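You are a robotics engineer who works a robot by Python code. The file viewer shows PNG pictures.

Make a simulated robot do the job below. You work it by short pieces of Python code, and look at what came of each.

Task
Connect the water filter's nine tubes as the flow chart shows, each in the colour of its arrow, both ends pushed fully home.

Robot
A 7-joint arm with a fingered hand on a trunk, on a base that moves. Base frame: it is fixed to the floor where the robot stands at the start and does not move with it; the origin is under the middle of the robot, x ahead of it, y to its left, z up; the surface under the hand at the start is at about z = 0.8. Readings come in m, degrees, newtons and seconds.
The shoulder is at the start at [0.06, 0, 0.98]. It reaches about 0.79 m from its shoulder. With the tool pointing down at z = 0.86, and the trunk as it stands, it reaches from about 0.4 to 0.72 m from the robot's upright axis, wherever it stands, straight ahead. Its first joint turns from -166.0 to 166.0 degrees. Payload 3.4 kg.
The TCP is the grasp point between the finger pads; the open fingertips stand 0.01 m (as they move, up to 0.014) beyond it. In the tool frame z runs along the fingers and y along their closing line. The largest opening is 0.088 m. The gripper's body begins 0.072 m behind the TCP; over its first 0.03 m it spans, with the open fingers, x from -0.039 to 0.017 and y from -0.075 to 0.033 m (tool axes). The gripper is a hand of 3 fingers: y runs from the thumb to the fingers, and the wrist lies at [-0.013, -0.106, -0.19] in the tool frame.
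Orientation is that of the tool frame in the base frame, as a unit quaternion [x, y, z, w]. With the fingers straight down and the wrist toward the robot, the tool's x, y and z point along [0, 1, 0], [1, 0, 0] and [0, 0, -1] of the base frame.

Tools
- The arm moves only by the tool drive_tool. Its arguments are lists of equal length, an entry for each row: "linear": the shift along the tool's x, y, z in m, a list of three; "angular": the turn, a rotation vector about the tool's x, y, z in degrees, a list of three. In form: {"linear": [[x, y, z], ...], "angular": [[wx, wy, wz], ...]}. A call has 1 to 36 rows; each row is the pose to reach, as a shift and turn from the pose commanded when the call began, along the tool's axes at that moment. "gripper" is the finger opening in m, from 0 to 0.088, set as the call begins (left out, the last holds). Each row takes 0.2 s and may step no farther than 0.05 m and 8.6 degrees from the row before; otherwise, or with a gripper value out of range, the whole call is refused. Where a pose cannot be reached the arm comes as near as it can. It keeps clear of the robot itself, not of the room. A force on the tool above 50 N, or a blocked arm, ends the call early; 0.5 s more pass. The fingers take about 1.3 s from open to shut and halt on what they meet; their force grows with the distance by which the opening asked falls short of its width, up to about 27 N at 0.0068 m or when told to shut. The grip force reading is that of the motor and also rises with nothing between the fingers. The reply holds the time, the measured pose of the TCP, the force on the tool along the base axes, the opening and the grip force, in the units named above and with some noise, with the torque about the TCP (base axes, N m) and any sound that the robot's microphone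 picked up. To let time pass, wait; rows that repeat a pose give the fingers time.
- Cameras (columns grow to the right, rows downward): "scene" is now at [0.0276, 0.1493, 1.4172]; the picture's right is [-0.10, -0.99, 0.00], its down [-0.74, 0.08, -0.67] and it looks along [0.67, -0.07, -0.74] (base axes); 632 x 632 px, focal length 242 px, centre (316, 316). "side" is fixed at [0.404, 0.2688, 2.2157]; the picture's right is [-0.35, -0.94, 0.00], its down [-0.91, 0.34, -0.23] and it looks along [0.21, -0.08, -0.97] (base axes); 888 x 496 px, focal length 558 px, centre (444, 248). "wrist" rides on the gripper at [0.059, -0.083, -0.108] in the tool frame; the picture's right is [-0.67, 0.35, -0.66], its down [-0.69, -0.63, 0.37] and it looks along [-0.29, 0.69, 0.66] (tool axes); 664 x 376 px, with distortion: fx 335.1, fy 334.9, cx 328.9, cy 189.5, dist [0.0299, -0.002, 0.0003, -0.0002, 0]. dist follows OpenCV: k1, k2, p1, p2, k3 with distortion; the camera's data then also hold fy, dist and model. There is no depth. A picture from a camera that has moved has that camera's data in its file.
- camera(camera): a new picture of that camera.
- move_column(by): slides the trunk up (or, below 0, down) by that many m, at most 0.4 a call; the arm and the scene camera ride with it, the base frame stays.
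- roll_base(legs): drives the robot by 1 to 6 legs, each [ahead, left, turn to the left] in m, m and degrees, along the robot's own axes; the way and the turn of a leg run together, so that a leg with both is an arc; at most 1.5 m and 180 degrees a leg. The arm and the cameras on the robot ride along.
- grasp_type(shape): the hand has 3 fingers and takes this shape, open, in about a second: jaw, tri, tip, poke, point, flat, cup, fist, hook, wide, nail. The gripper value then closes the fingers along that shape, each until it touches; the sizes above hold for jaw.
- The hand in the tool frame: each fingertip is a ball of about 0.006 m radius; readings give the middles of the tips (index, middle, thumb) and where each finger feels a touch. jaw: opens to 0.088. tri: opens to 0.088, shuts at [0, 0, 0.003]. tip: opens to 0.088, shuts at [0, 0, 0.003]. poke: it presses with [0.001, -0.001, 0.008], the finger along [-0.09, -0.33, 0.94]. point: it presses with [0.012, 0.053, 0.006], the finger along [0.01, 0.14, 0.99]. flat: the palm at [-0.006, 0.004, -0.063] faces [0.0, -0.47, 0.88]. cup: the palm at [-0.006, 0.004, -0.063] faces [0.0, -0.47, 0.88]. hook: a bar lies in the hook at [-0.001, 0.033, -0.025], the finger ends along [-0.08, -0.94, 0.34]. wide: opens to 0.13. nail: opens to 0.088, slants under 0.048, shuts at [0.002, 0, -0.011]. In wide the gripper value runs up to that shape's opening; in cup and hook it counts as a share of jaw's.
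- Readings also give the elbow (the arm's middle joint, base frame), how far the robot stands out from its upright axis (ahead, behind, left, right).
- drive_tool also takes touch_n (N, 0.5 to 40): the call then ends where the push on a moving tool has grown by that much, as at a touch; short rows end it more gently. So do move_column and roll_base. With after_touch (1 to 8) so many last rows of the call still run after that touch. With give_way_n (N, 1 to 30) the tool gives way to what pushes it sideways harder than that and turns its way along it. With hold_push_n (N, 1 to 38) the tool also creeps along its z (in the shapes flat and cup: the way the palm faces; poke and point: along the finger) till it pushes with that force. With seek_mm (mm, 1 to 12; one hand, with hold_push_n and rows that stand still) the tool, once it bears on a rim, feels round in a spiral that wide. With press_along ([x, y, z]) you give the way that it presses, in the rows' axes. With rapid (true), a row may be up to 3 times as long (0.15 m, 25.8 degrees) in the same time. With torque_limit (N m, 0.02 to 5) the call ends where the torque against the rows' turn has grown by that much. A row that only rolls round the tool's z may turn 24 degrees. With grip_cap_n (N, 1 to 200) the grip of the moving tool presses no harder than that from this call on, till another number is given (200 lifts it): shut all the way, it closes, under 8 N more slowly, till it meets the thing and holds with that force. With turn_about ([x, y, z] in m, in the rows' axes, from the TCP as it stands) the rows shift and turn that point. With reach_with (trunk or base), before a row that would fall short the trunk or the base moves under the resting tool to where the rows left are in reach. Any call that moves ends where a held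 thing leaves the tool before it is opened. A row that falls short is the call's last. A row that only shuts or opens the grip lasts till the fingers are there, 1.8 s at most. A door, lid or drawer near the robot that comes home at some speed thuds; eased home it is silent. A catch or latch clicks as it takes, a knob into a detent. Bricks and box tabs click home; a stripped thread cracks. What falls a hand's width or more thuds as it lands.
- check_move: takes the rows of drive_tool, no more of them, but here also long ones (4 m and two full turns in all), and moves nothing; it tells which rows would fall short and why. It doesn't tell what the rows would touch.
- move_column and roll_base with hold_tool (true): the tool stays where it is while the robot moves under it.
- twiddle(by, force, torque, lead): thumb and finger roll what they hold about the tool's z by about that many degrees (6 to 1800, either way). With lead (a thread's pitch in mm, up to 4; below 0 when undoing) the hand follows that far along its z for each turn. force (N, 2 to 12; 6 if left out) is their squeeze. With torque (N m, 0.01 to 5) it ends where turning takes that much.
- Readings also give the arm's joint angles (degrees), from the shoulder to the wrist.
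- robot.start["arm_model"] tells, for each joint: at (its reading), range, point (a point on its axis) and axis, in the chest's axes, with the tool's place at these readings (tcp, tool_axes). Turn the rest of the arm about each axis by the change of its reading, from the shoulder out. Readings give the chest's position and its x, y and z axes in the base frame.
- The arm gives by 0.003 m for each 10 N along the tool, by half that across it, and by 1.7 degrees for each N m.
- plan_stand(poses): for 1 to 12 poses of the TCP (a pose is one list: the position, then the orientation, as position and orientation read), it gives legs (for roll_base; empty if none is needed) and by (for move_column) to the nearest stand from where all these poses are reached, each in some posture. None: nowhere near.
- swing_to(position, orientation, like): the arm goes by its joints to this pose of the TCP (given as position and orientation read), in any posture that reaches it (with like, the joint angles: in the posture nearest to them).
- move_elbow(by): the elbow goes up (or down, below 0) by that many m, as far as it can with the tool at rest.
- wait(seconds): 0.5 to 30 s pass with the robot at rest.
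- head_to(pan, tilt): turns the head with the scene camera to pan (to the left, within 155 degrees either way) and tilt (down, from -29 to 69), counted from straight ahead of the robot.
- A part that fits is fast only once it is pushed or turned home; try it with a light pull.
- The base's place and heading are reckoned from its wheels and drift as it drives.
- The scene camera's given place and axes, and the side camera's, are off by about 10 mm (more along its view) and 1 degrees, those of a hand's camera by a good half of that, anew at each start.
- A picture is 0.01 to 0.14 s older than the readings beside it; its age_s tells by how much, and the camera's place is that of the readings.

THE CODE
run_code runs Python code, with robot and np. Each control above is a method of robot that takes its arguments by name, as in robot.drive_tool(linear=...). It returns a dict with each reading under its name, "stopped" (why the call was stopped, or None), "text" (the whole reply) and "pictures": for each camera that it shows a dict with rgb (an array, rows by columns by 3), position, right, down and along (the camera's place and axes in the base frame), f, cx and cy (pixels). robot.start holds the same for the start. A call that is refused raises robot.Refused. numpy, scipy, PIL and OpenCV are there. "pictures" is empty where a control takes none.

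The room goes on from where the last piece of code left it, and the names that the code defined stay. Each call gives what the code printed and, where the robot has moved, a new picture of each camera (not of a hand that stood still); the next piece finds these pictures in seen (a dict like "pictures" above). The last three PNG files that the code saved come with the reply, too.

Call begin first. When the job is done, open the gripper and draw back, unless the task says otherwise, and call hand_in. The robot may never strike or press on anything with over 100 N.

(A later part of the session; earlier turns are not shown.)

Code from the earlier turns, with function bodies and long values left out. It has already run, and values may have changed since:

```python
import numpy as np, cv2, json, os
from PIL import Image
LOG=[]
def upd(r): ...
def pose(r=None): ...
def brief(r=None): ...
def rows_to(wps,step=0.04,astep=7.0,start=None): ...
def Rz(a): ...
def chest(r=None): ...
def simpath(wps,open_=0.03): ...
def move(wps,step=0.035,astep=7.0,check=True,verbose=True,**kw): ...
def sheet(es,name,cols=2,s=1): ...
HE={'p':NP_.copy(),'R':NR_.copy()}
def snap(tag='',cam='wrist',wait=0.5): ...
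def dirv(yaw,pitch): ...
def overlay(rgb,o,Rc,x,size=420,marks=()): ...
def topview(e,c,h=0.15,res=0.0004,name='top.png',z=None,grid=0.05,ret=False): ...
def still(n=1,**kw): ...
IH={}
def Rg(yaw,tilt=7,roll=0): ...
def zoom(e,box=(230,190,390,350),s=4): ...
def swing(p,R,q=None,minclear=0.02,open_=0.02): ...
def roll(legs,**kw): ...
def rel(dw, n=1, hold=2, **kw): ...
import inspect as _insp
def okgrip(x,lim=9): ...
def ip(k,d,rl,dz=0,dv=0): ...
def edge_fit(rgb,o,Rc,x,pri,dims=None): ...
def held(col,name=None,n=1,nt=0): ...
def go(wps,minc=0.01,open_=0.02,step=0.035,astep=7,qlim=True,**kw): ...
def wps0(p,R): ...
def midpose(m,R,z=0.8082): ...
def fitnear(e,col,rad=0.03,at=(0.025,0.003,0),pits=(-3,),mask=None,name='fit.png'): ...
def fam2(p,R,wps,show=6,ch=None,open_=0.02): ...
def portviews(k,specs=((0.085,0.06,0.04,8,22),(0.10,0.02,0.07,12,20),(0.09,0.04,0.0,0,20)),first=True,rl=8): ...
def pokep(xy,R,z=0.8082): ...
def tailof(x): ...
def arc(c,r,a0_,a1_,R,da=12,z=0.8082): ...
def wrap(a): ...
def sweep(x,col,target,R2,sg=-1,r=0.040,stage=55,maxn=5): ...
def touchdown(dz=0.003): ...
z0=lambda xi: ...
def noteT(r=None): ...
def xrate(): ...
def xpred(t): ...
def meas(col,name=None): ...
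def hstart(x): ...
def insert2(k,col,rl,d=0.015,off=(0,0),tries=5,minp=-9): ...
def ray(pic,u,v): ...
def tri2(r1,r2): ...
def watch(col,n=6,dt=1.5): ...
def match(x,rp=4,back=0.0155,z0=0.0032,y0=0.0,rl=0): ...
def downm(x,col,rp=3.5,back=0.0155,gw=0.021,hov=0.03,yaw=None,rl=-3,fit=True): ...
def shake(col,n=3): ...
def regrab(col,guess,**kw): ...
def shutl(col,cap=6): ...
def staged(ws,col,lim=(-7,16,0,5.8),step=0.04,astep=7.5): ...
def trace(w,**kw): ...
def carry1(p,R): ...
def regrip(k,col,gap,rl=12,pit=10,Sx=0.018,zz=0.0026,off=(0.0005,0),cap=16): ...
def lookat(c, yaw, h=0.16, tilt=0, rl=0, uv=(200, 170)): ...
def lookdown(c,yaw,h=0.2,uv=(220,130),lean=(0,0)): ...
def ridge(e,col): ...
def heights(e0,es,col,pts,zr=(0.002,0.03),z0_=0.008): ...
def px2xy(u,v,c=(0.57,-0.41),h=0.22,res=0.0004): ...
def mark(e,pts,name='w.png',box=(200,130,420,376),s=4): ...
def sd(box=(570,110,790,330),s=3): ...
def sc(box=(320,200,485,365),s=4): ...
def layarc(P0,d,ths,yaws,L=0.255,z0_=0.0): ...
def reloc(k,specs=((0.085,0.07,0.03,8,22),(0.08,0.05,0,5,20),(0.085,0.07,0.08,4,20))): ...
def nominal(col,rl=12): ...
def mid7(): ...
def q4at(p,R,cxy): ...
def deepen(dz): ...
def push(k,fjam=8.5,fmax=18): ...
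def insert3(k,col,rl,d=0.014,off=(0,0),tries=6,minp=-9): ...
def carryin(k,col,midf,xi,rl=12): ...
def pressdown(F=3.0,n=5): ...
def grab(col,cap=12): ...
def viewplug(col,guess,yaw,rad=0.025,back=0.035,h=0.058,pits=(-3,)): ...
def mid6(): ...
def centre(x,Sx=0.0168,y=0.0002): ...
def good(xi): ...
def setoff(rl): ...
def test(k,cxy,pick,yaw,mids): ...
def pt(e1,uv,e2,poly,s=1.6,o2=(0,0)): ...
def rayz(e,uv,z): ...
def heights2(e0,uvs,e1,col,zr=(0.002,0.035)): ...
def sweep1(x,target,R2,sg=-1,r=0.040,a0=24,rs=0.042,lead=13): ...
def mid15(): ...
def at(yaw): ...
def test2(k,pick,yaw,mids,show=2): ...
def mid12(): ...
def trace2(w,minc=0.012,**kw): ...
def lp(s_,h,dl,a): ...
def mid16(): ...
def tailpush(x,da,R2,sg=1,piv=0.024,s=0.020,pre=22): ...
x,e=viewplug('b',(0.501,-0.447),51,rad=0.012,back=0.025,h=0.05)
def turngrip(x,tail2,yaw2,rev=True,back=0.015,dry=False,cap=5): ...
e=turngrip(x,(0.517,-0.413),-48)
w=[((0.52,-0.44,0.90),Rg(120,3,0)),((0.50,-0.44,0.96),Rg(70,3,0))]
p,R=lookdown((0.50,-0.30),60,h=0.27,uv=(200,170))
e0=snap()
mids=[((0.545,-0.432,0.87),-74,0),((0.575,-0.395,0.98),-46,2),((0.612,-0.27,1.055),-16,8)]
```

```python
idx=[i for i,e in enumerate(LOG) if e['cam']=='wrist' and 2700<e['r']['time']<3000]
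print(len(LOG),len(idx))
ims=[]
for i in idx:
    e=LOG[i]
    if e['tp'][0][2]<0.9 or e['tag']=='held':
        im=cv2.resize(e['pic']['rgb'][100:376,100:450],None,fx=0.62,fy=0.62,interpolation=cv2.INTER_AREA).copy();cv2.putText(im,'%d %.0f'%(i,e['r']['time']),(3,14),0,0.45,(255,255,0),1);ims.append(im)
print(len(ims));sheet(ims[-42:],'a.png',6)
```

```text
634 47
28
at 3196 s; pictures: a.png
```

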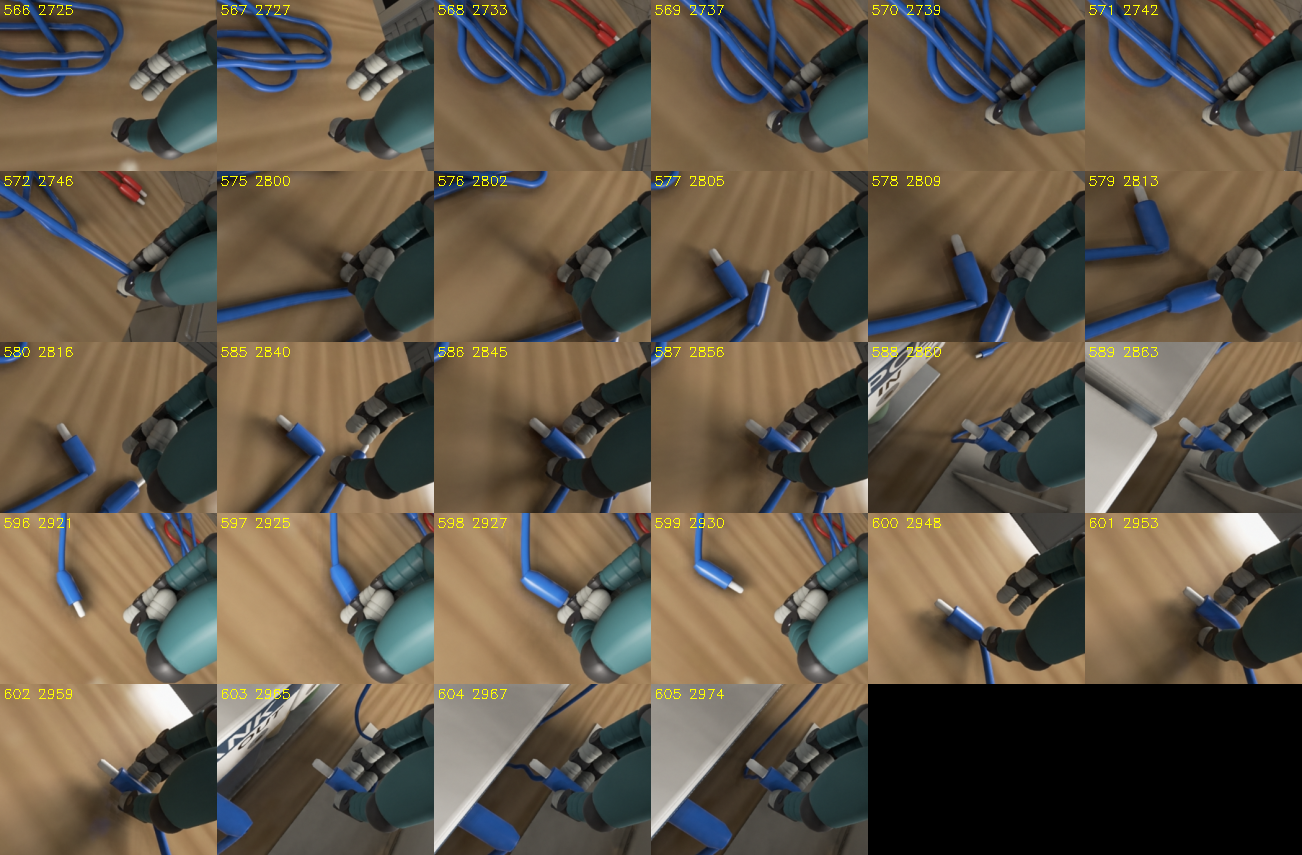

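```python
w=[((0.50,-0.43,0.92),Rg(85,3,0))];print(simpath(w));go(w,qlim=False)
x,e=viewplug('b',(0.531,-0.445),94,rad=0.012,back=0.025,h=0.05);print(tailof(x));brief()
def gripit(x,rev=True,back=0.015,cap=8):
    a=dirv(x[3],0);R=Rg(x[3]+(180 if rev else 0),3,0);c=x[:3]-a*back;p=c-R@np.array([0,0,0.003]);p[2]=0.8100
    s=simpath([(p+[0,0,0.03],R),(p,R)]);assert s[1]<0.002 and min(s[0].values())>0.002 and s[3]>8
    move([(p+[0,0,0.03],R),(p+[0,0,0.005],R)],gripper=0.021,step=0.022,verbose=False)
    lin,ang=rows_to([(p-[0,0,0.003],R)],0.0012,4);r=upd(robot.drive_tool(linear=lin,angular=ang,touch_n=2.5))
    if r['stopped']: rel([0,0,0.0004],1,0)
    pressdown(2.0,3);r=still(3,gripper=0.0,grip_cap_n=cap);print(r.get('touch'),r['width']);return p,R
pG,RG=gripit(x)
es=[snap()];rel([0,0,0.035],4,0);es.append(snap());rel([0,0,-0.033],4,0);es.append(snap())
tl=tailof(x)
def rotp(dy,dz=0.001,sh=(0,0)): Q=Rz(dy);return (np.r_[tl[:2]+sh,0]+Q@(pG-np.r_[tl[:2],0])+[0,0,dz],Q@RG)
move([rotp(-15),rotp(-30)],astep=5,verbose=False);es.append(snap())
sheet([zoom(e_,(100,50,420,376),1.5) for e_ in es],'a.png',2)
```

```text
({'table': 0.1145, 'unit': 0.1872, 'chart': 0.1067}, 0.0, array([ 13.,  38., -36., 104., -98., -44.,  82.]), 26.6)
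[  1.7884   0.5305  -0.4465 -84.    ]
  [  0.5305  -0.4466   0.807  -84.753    3.8255] -> [  0.5306  -0.4462   0.8069 -83.1186  -0.1725] res 0.19 w 0.96 c 11.3 low 0.1
in hand S [20.9  0.5 42.6] yaw 177.0 pitch -5.0
[ 0.5265 -0.4124  0.807 ]
t 3199.3 p [ 0.532  -0.4704  0.8473] x [-0.067  0.993  0.092] z [-0.01   0.092 -0.996] F [-0.5, 0.7, 0.6] w 0.0203 gf 0.0 q [23.0, 59.8, -32.0, 79.8, -96.4, -53.4, 79.6] stop None
pressed 1.4 z 0.8092 [None, [-0.0124, 0.0144, 0.01], None]
[[0.0046, 0.0082, 0.0025], [-0.0097, 0.0078, 0.0046], [0.0, -0.0068, 0.003]] 0.0119
at 3213 s; pictures: scene, wrist, side, fit.png, a.png
```

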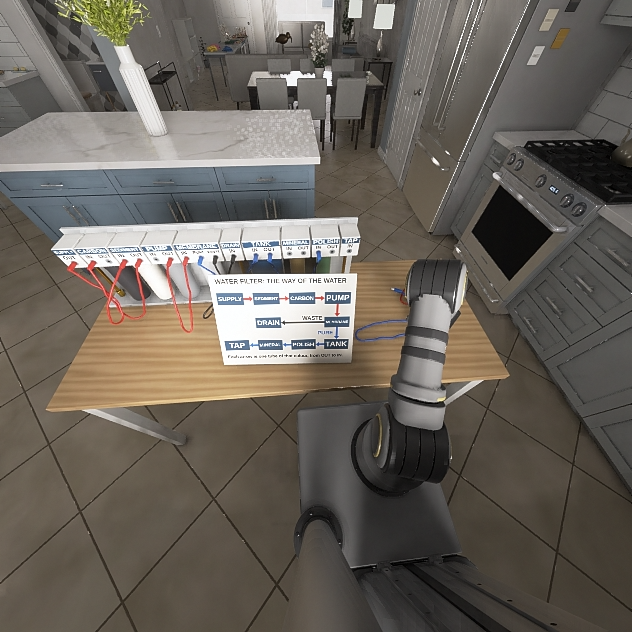

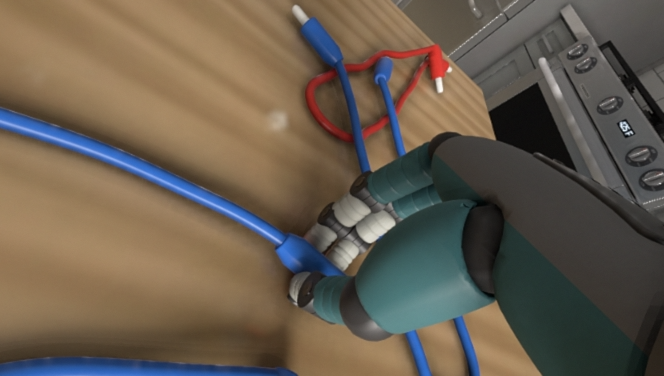

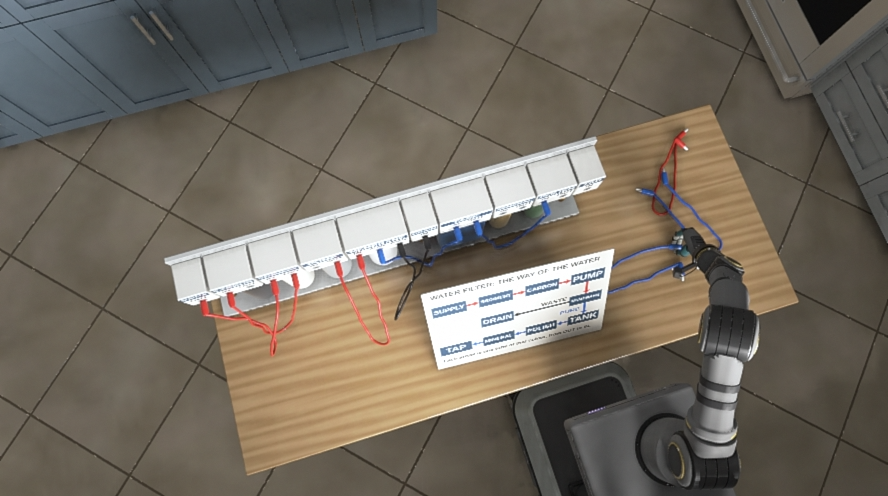

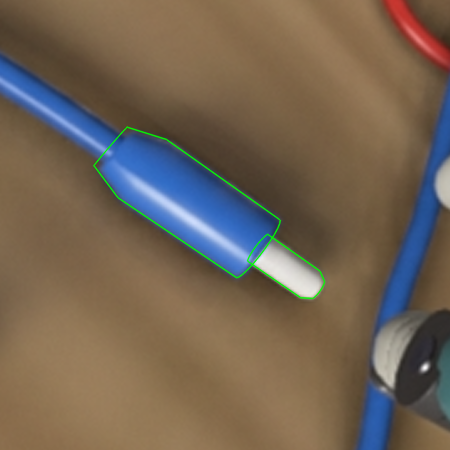

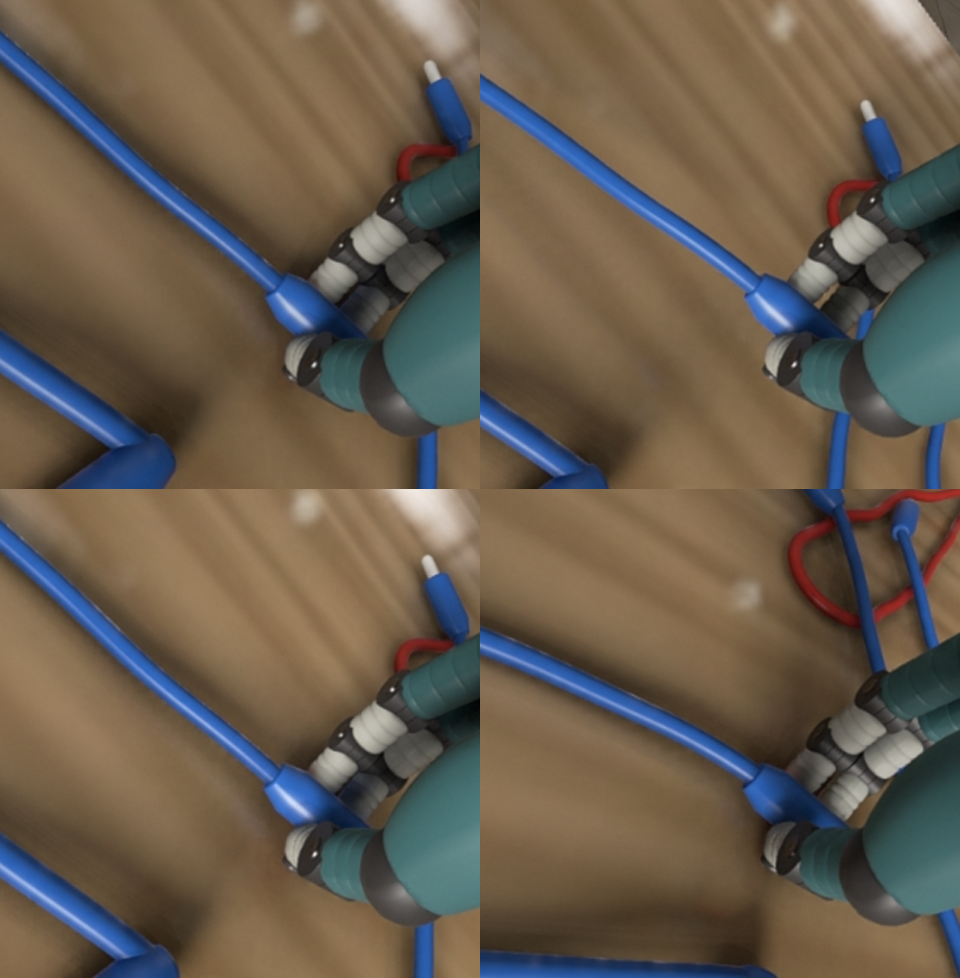

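```python
w=[rotp(a) for a in (-15,0,15,30,42,52)];print(simpath(w))
move(w,astep=6,step=0.01,verbose=False);ims=[sc((335,290,455,360),6)]
move([rotp(35),rotp(20,dz=0.0003)],astep=6,step=0.01,verbose=False);e=snap();ims+=[sc((335,290,455,360),6)]
print(e['r'].get('touch'));sheet(ims,'a.png',1)
```

```text
({'table': 0.0055, 'unit': 0.1862, 'chart': 0.1545}, 0.0, array([  29.,   80.,  -28.,   43., -115.,  -82.,   58.]), 33.1)
[[0.0049, 0.0078, 0.0027], [-0.0086, 0.0069, 0.0025], [0.0005, -0.0065, 0.0033]]
at 3220 s; pictures: scene, wrist, side, a.png
```

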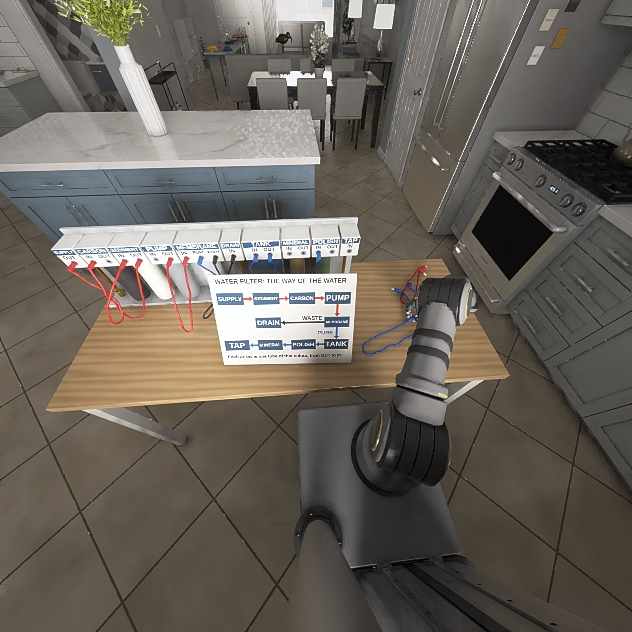

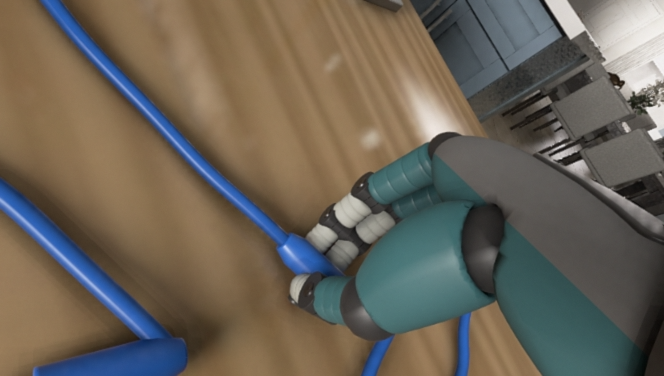

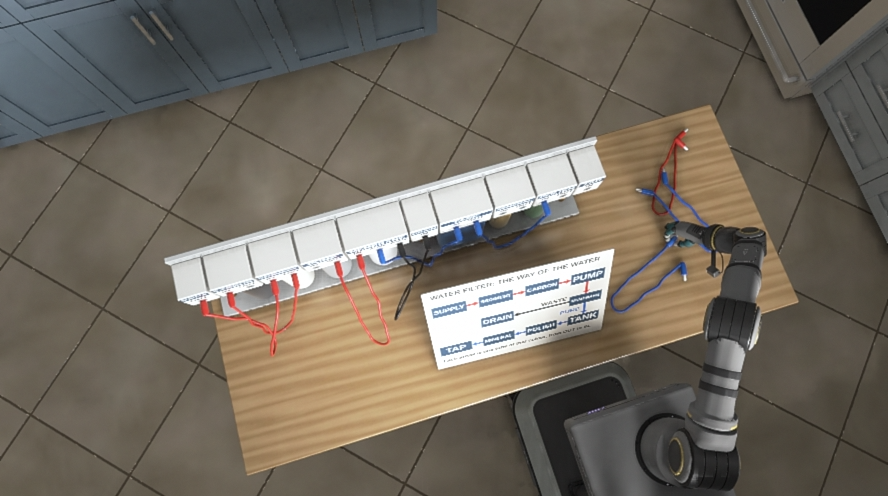

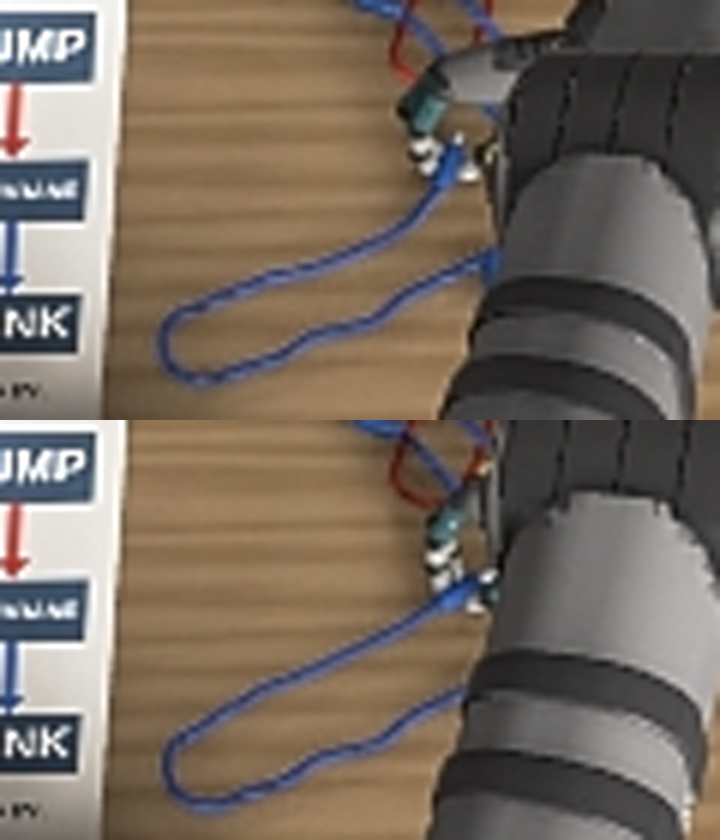

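```python
still(3,gripper=0.021);rel([0,0,0.035],3,0);e=snap();Image.fromarray(zoom(e,(100,50,420,376),2)).save('b.png')
w=[((0.52,-0.43,0.95),Rg(90,3,0)),((0.52,-0.40,1.08),Rg(70,3,0))];print(simpath(w));go(w,qlim=False)
p=np.array([0.52,-0.30,1.17]);R=Rg(-10,5,0)
swing(p,R)
roll([[0.011,0.018,0]])
cxy=chest()[0][:2];print(q4at(*ip(16,-0.018,12),cxy))
mids=[((0.542,-0.415,0.87),-57,0),((0.565,-0.355,0.98),-38,2),((0.618,-0.27,1.045),-16,8)]
test(16,cxy,(0.535,-0.428),-63,mids)
```

```text
({'table': 0.0614, 'unit': 0.2045, 'chart': 0.1725}, 0.0, array([ -17.,   19.,  -59.,  101., -132.,  -42.,  132.]), 32.0)
t 3228.0 p [ 0.5196 -0.2986  1.1703] x [ 0.982 -0.171  0.085] z [ 0.083 -0.017 -0.996] F [-0.3, 1.0, -0.5] w 0.0217 gf 0.0 q [-10.9, 13.6, -16.0, 81.8, -33.8, 83.5, 97.7] stop None
roll stop: None None
chest [ 0.058  -0.133   1.1055] hdg -2.75
(np.float64(42.0), 0.0)
-- 16 [ 0.058 -0.133] (0.535, -0.428) -63
2.8 [ 18.  78.  -8.  43. -22.  82. 138.] -> [ -7.  54.   6.  42. -30.  86. 107.] step 13 marg 29 chart 0.052 em 0.0002
3.3 [ 26.  78.  10.  44. -40.  85. 144.] -> [  1.  56.  27.  42. -47.  90. 112.] step 13 marg 25 chart 0.052 em 0.0002
at 3230 s; pictures: scene, wrist, side, b.png
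```

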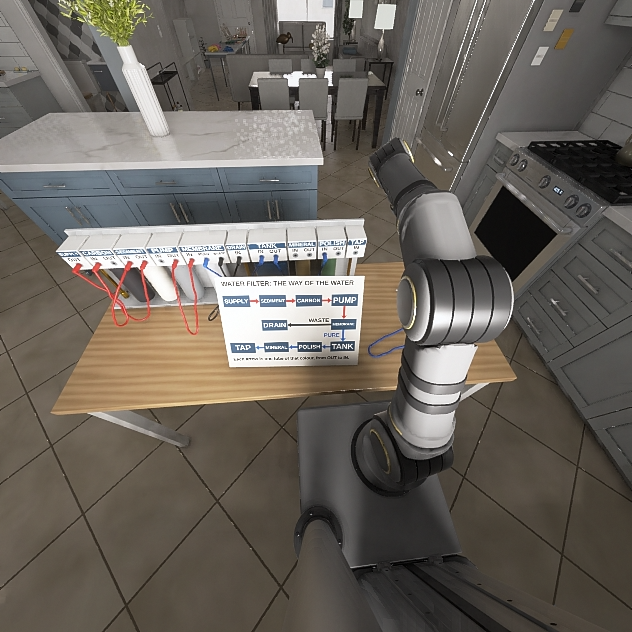

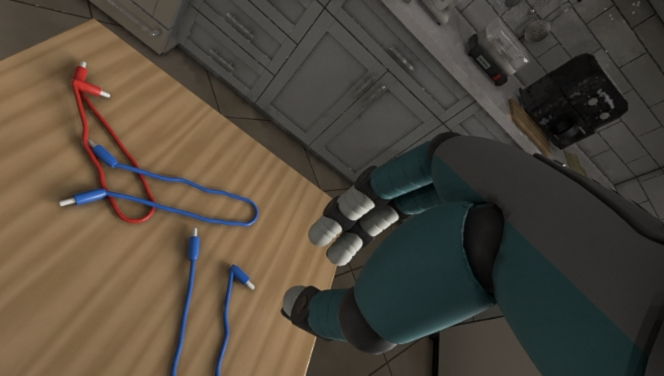

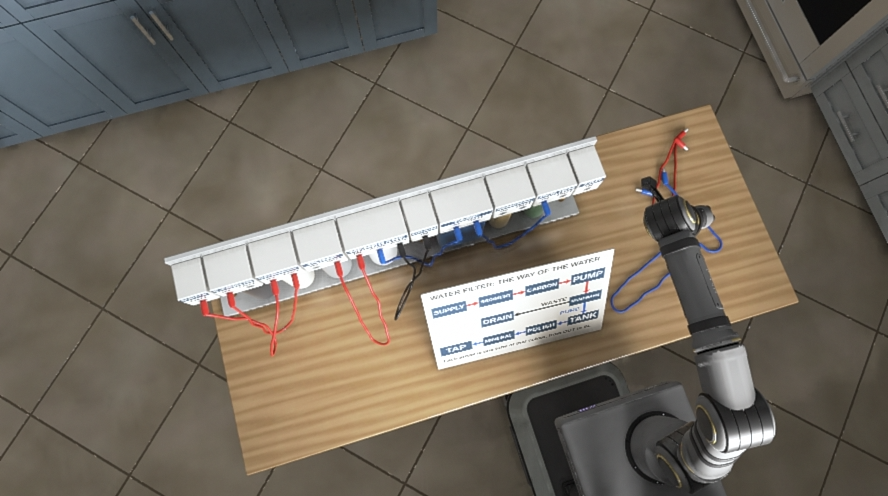

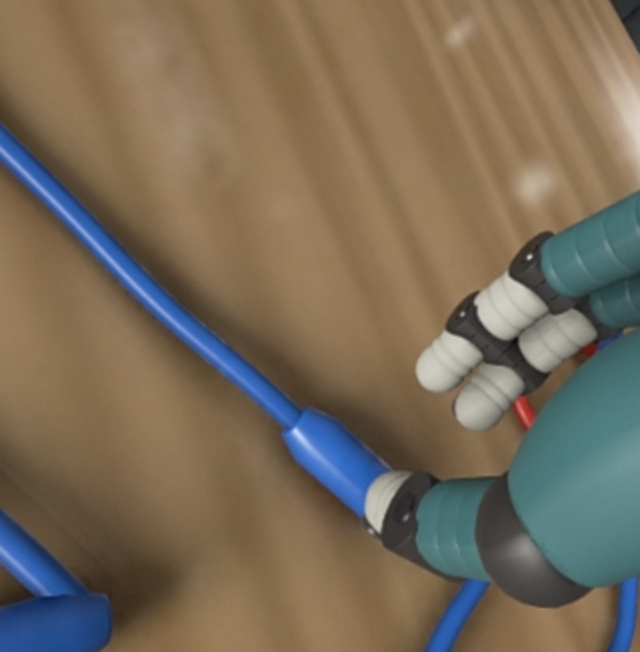

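```python
reloc(16,specs=((0.085,0.07,0.05,8,22),(0.08,0.06,-0.02,5,20),(0.085,0.07,0.10,4,20)))
nominal('b')
def mid16(): return [((0.542,-0.415,0.87),Rg(-57,4,0)),((0.57,-0.36,0.98),Rg(-36,6,2)),((0.628,-0.26,1.04),Rg(-12,5,9)),ip(16,0.03,12,0.008,-0.012)]
go([ip(16,0.06,12,0.04)],minc=0.006,qlim=False)
trace2(mid16()[::-1])
x,e=viewplug('b',(0.542,-0.443),-62,rad=0.015,back=0.02,h=0.05);brief()
```

```text
ports seen [14, 16, 17]
shift mm/deg [-0.43  0.13  0.83  0.  ] sd [0.22 0.12 0.41 0.02] rms px 0.16
ports seen [13, 14, 16, 17]
shift mm/deg [ 0.52 -0.2  -0.09 -0.  ] sd [0.14 0.09 0.28 0.02] rms px 0.25
[13, 14, 16, 17]
[16, 17]
[13, 14, 16, 17]
reloc 3 views shift [-0.08  0.13  0.11 -0.06] sd [0.37 0.41 0.36 0.06] px 0.17 last dv [-0.1 -0.5  0.4]
[-0.      0.0001  0.0003] [ 0.6961 -0.1392  1.0217] -3.5199193588687696
[ 0.633 -0.148  1.034] [-13.4, 38.0, -7.1, 67.7, -21.8, 76.1, 107.3] chart 0.0594 t 3240.6
[ 0.628 -0.26   1.04 ] [-4.5, 39.3, -11.6, 65.4, -21.3, 75.2, 101.8] chart 0.0854 t 3241.7
[ 0.57 -0.36  0.98] [-1.0, 45.0, -20.1, 71.6, -21.7, 73.5, 119.1] chart 0.0792 t 3243.5
[ 0.542 -0.415  0.87 ] [9.8, 67.7, -19.3, 53.5, -14.6, 79.6, 130.1] chart 0.0486 t 3245.0
[  1.6871   0.542   -0.4415 -66.    ]
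  [  0.5419  -0.4427   0.8061 -58.8561  20.3037] -> [  0.5418  -0.442    0.8069 -65.9657   0.6078] res 0.35 w 0.88 c 24.1 low -0.1
in hand S [13.7 -2.7 44.5] yaw 4.0 pitch 4.7
t 3246.2 p [ 0.5304 -0.4281  0.85  ] x [ 0.469 -0.878  0.093] z [ 0.044 -0.082 -0.996] F [0.0, 0.0, -0.1] w 0.0217 gf 0.1 q [11.2, 69.6, -20.0, 53.3, -13.1, 78.7, 134.1] stop None
at 3246 s; pictures: scene, wrist, side, a.png, fit.png
```

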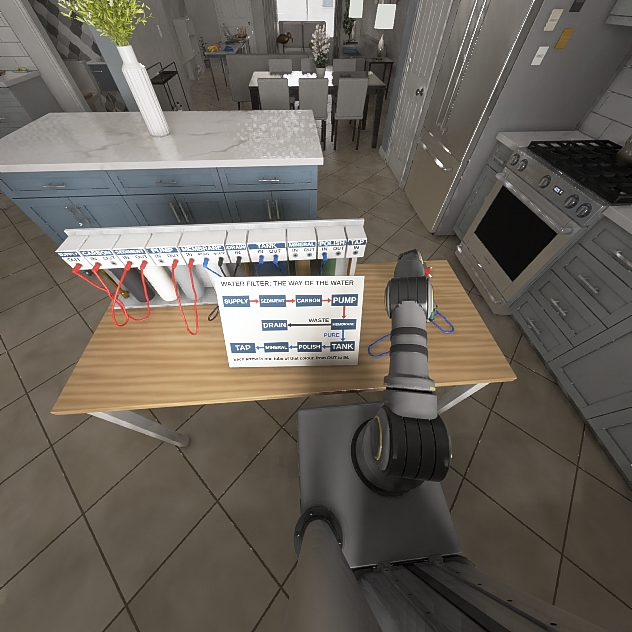

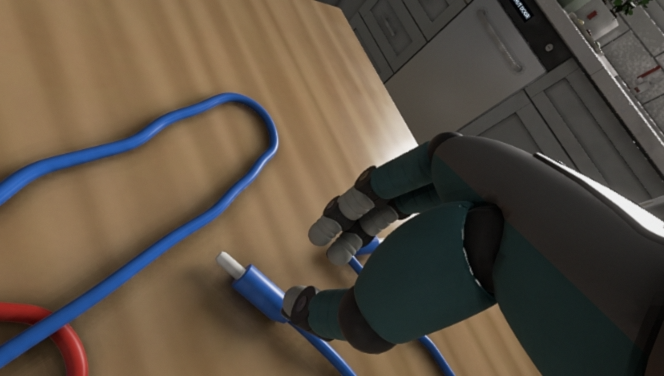

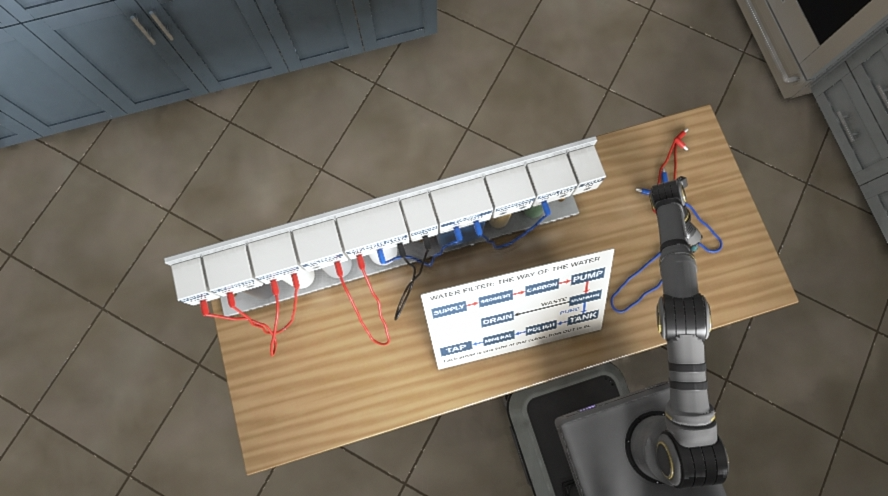

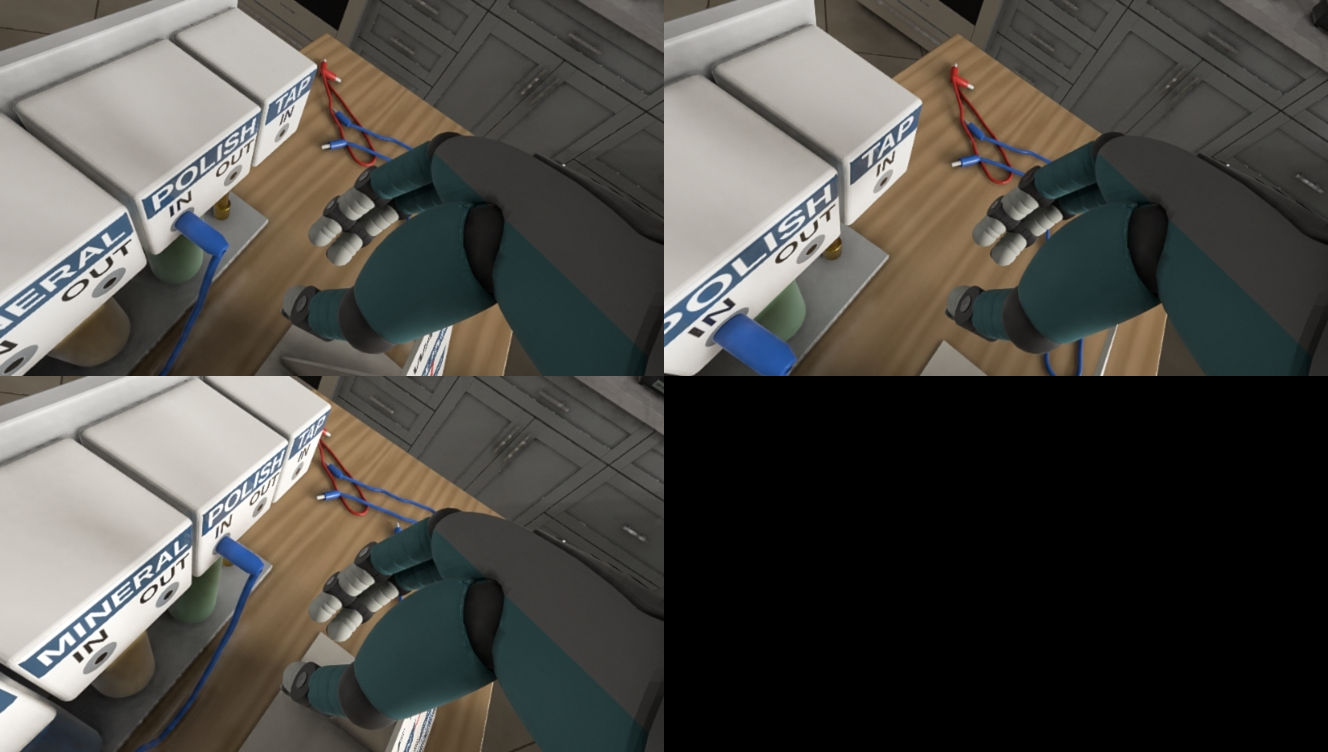

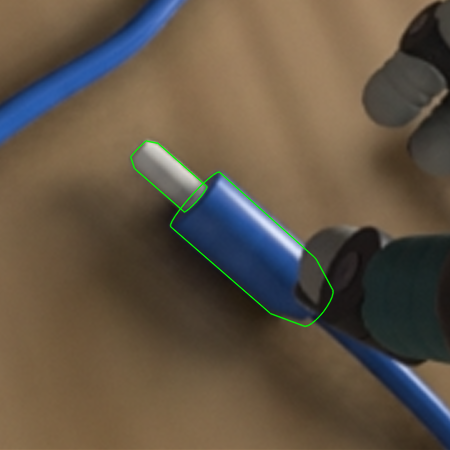

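```python
x=downm(x,'b',rp=5.5,rl=-1.5,gw=0.020,back=0.0162); centre(x); pressdown(3.0); pDown,RDown=pose(); xi=grab('b');print(xi,good(xi))
if good(xi):
    hstart(xi);rel([0,0,0.06],2,0)
    for i in range(3):
        xx,e=meas('b')
        if xx is None or xx[4]<-8: break
        upd(robot.wait(seconds=0.5))
    rel([0,0,-0.064],3,1);brief()
    sheet([zoom(e_,(200,150,420,370),2) for e_ in LOG[-4:]],'a.png',2)
```

```text
down z 0.8110 q [13.8, 82.8, -19.7, 36.1, -11.2, 85.9, 137.9] touch [None, None, [-0.005, -0.0176, 0.0103]]
  [  0.5432  -0.4427   0.8069 -54.7446  14.734 ] -> [  0.5434  -0.4422   0.8072 -65.8777   1.378 ] res 0.26 w 0.79 c 23.7 low -0.2
in hand S [14.9  1.4  4.2] yaw -0.4 pitch 4.3
z 0.8115 touch
pressed 3.7 z 0.8119 [None, [-0.014, 0.0121, 0.0102], None]
press [-2.16, -0.59, 6.73] [[0.0049, 0.0075, 0.0036], [-0.0107, 0.0073, 0.0065], [0.0, -0.0061, 0.0021]]
  ih tip [32.6  1.3  7.4] yaw 2.5 pitch 5.6 z0 4.2 Sx 17.7 ty 6.2 y0 -0.0 zt 3.3 res 0.31 w 0.76
z0 4.20
[0.0177 0.0007 0.0059 2.46   5.6203] False
at 3260 s; pictures: scene, wrist, side, fit.png, ih.png
```

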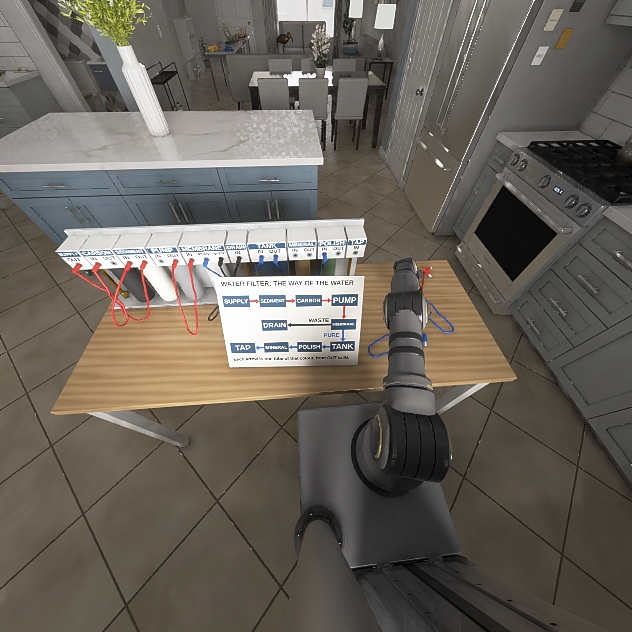

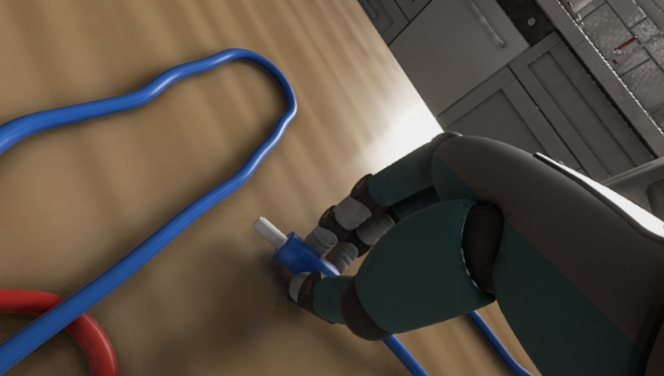

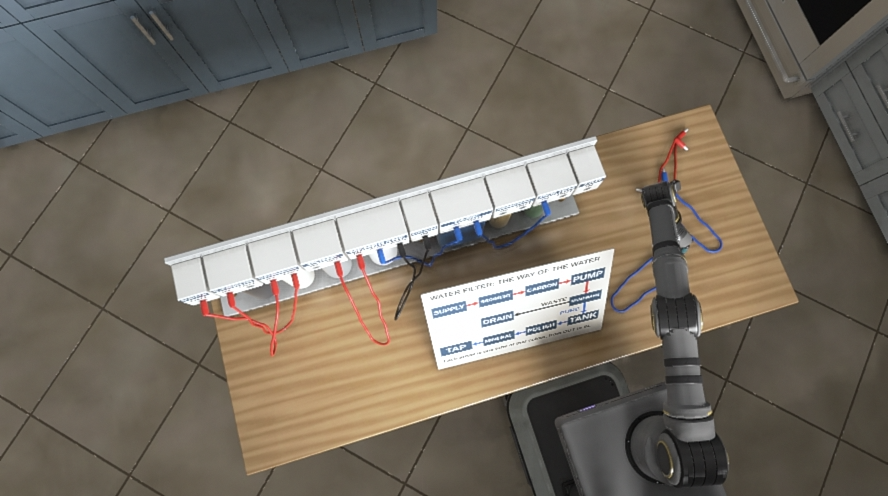

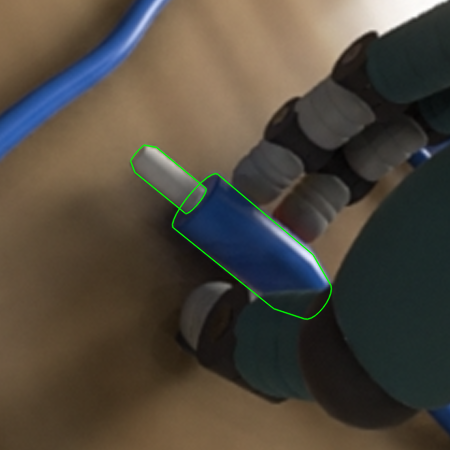

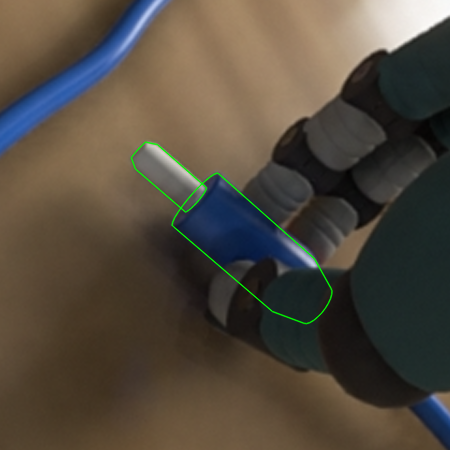

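```python
hstart(xi);rel([0,0,0.05],2,0);n0=len(LOG)
for i in range(3):
    xx,e=meas('b')
    if xx is None or xx[4]<-8: break
    upd(robot.wait(seconds=0.5))
rel([0,0,-0.054],3,1);brief()
sheet([overlay(e_['pic']['rgb'],HE['p'],HE['R'],e_['x'],400) for e_ in LOG[n0:] if 'x' in e_],'a.png',3)
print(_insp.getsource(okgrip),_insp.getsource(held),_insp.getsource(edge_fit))
```

```text
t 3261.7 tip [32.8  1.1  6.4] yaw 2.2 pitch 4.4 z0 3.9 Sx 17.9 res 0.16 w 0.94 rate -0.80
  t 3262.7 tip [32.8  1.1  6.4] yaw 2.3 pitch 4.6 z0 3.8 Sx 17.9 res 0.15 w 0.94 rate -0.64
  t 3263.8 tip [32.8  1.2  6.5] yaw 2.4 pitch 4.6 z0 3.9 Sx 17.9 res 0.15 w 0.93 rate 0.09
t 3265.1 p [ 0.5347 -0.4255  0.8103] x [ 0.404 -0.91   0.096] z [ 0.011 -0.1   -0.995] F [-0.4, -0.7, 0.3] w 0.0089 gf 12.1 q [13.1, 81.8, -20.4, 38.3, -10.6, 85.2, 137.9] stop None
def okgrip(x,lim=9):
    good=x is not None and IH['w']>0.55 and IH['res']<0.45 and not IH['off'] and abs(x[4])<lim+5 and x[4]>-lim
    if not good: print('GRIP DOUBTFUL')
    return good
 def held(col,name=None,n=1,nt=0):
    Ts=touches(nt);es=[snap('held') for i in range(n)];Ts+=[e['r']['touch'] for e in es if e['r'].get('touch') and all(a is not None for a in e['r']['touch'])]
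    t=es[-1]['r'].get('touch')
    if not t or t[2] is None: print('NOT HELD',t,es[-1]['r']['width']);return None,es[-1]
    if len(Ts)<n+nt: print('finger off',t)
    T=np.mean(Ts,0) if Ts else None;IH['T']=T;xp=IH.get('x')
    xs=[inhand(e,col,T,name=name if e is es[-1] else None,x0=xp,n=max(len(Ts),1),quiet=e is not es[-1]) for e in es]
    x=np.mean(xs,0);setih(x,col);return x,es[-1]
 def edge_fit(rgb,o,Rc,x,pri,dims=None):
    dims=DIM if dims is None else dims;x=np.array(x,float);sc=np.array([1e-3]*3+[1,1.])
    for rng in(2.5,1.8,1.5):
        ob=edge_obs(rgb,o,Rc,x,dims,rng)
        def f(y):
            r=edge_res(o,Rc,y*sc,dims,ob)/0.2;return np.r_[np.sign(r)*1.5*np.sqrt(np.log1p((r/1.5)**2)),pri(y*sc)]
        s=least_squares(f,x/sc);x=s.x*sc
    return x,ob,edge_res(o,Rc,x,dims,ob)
at 3265 s; pictures: scene, wrist, side, a.png
```

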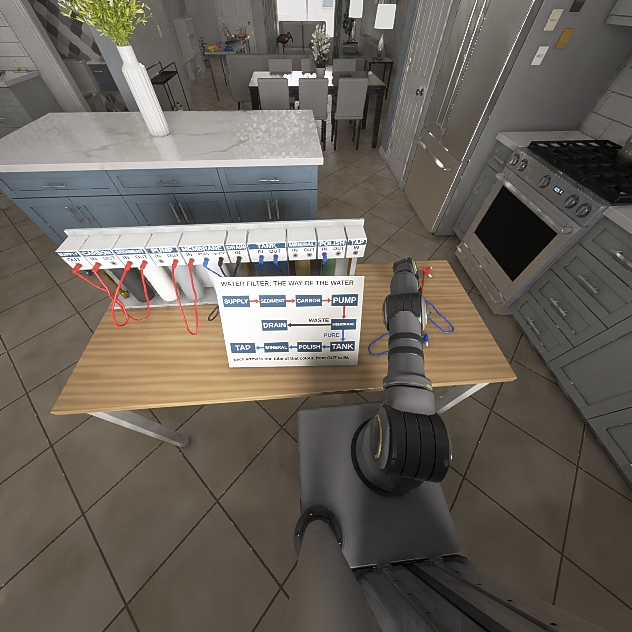

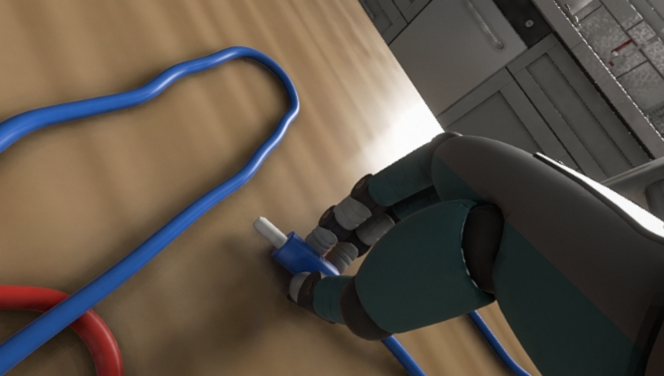

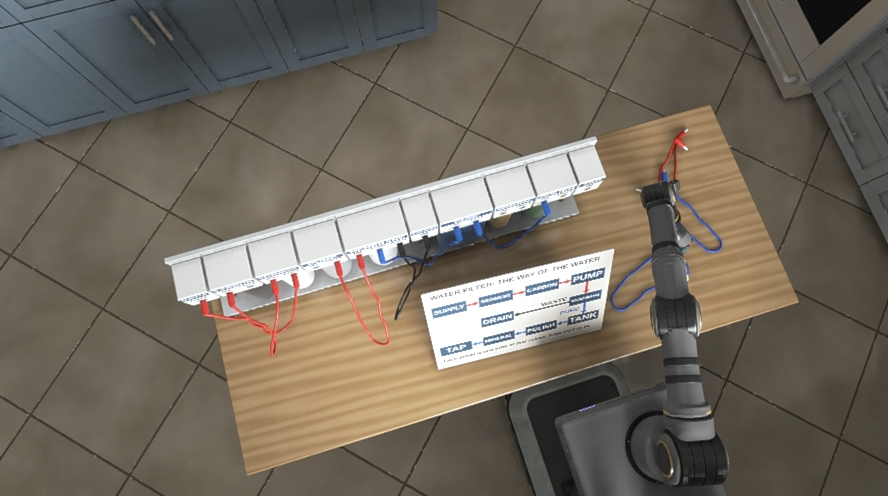

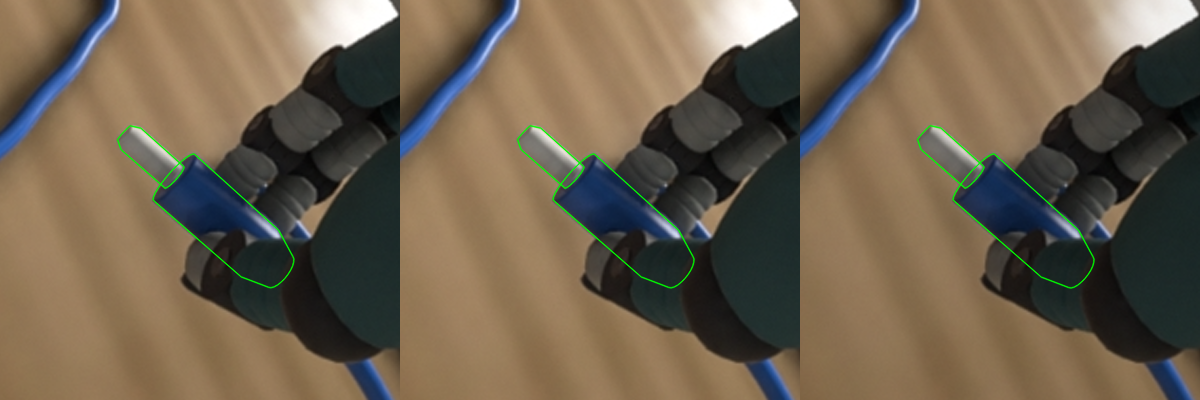

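```python
rel([0,0,0.02],1,0);xi,e=held('b',None,1,2);print('z0',z0(xi),IH['w'])
if okgrip(xi) and z0(xi)<4.2 and 0<xi[4]<9:
    carryin(16,'b',mid16,xi)
else: rel([0,0,-0.02],2,0)
```

```text
ih tip [32.7  1.3  7.2] yaw 2.5 pitch 5.6 z0 4.0 Sx 17.8 ty 5.7 y0 -0.3 zt 3.1 res 0.26 w 0.83
z0 3.985503819941244 0.83442557
3270.8 [-14.0, 35.2, -7.9, 71.8, -21.7, 72.1, 105.0] [[0.0055, 0.006, 0.0038], [-0.0081, 0.0076, 0.0034], [-0.0003, -0.0063, 0.0029]] None
  t 3271.8 tip [33.8  0.9  4.3] yaw 2.1 pitch 1.1 z0 3.7 Sx 18.8 res 0.23 w 0.87 rate -1.11
  t 3274.1 tip [33.7 -1.3  4.1] yaw -1.5 pitch -0.2 z0 4.2 Sx 18.7 res 0.22 w 0.96 rate -0.15
  try 0 off [0. 0.] t 3277.8 tip [-0.4  2.9 -2.7] F 1.6 stop
  t 3279.8 tip [34.3 -0.6  3.1] yaw -0.2 pitch -1.6 z0 4.1 Sx 19.3 res 0.22 w 0.98 rate -0.28
  try 1 off [1.  1.5] t 3282.9 tip [0.2 1.2 2.1] F 1.0 stop
  t 3285.2 tip [33.3 -0.1  2.4] yaw 0.8 pitch -3.5 z0 4.4 Sx 18.4 res 0.24 w 0.99 rate -0.28
  try 2 off [-1.  -1.5] t 3289.3 tip [5.2 0.5 0.1] F 1.2 stop
 tip [ 4.7 -0.2 -1. ] F [-3.9 -0.1  0.1] gf 12.0 heard None tx [5.8, -9.0, -0.8] 
 tip [ 5.9 -1.6  0.1] F [-4.8 -1.3 -0.6] gf 11.7 heard None tx [5.2, -9.6, 0.2] 
 tip [6.3 0.8 0.5] F [-5.6 -0.1 -0.6] gf 12.4 heard None tx [4.3, -9.0, -0.8] 
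 tip [ 8.9 -1.2  0.1] F [-4.6 -0.1  0.4] gf 12.0 heard None tx [3.8, -9.3, -1.0] 
 tip [11.1 -0.6 -1.2] F [-7.  -0.3  0.5] gf 12.2 heard None tx [3.9, -9.8, -1.2] 
  regrip F [-0.5  0.2 -0.1] [[0.0008, 0.0037, 0.002], [-0.0092, 0.0036, 0.0021], [-0.0001, -0.0096, 0.0019]] 0.0062
 tip [11.6 -1.3 -0.4] F [-2.3  0.8 -0.5] gf 16.4 heard None tx [3.2, -9.4, 0.2] 
 tip [11.6 -2.8 -0.8] F [-4.6  0.8  0.1] gf 15.7 heard None tx [3.6, -9.0, -0.8] 
 tip [14.  -2.9 -0.8] F [-6.2  0.6 -0.2] gf 16.0 heard None tx [2.9, -8.7, -0.8] 
 tip [15.3 -1.9 -1.3] F [-8.3 -0.1  0.1] gf 15.9 heard None tx [2.8, -8.5, -1.8] 
 tip [16.2 -2.2 -1.3] F [-9.6 -0.2  0.3] gf 15.9 heard None tx [2.6, -9.2, -2.0] 
 tip [17.8 -2.3 -1.1] F [-13.5  -1.1   0.4] gf 15.9 heard None tx [3.7, -10.0, -2.1] 
 tip [18.9 -2.3 -0.4] F [-15.2  -1.1  -0.1] gf 15.9 heard None tx [4.3, -9.7, -1.7] 
 tip [19.1 -2.8 -0.3] F [-19.3  -0.6  -0.1] gf 16.2 heard snap tx [15.0, -10.1, -2.5] 
snap
more tip [19.2 -2.8 -0.4] F [-19.4  -0.4   0.1] gf 16.1 heard None tx [13.6, -8.7, -1.1] 
pull tip [16.4 -2.  -1.9] F [3.7 0.4 0.1] gf 15.7 heard None tx [7.1, -8.7, -0.2] 
done
at 3311 s; pictures: scene, wrist, side, a.png
```

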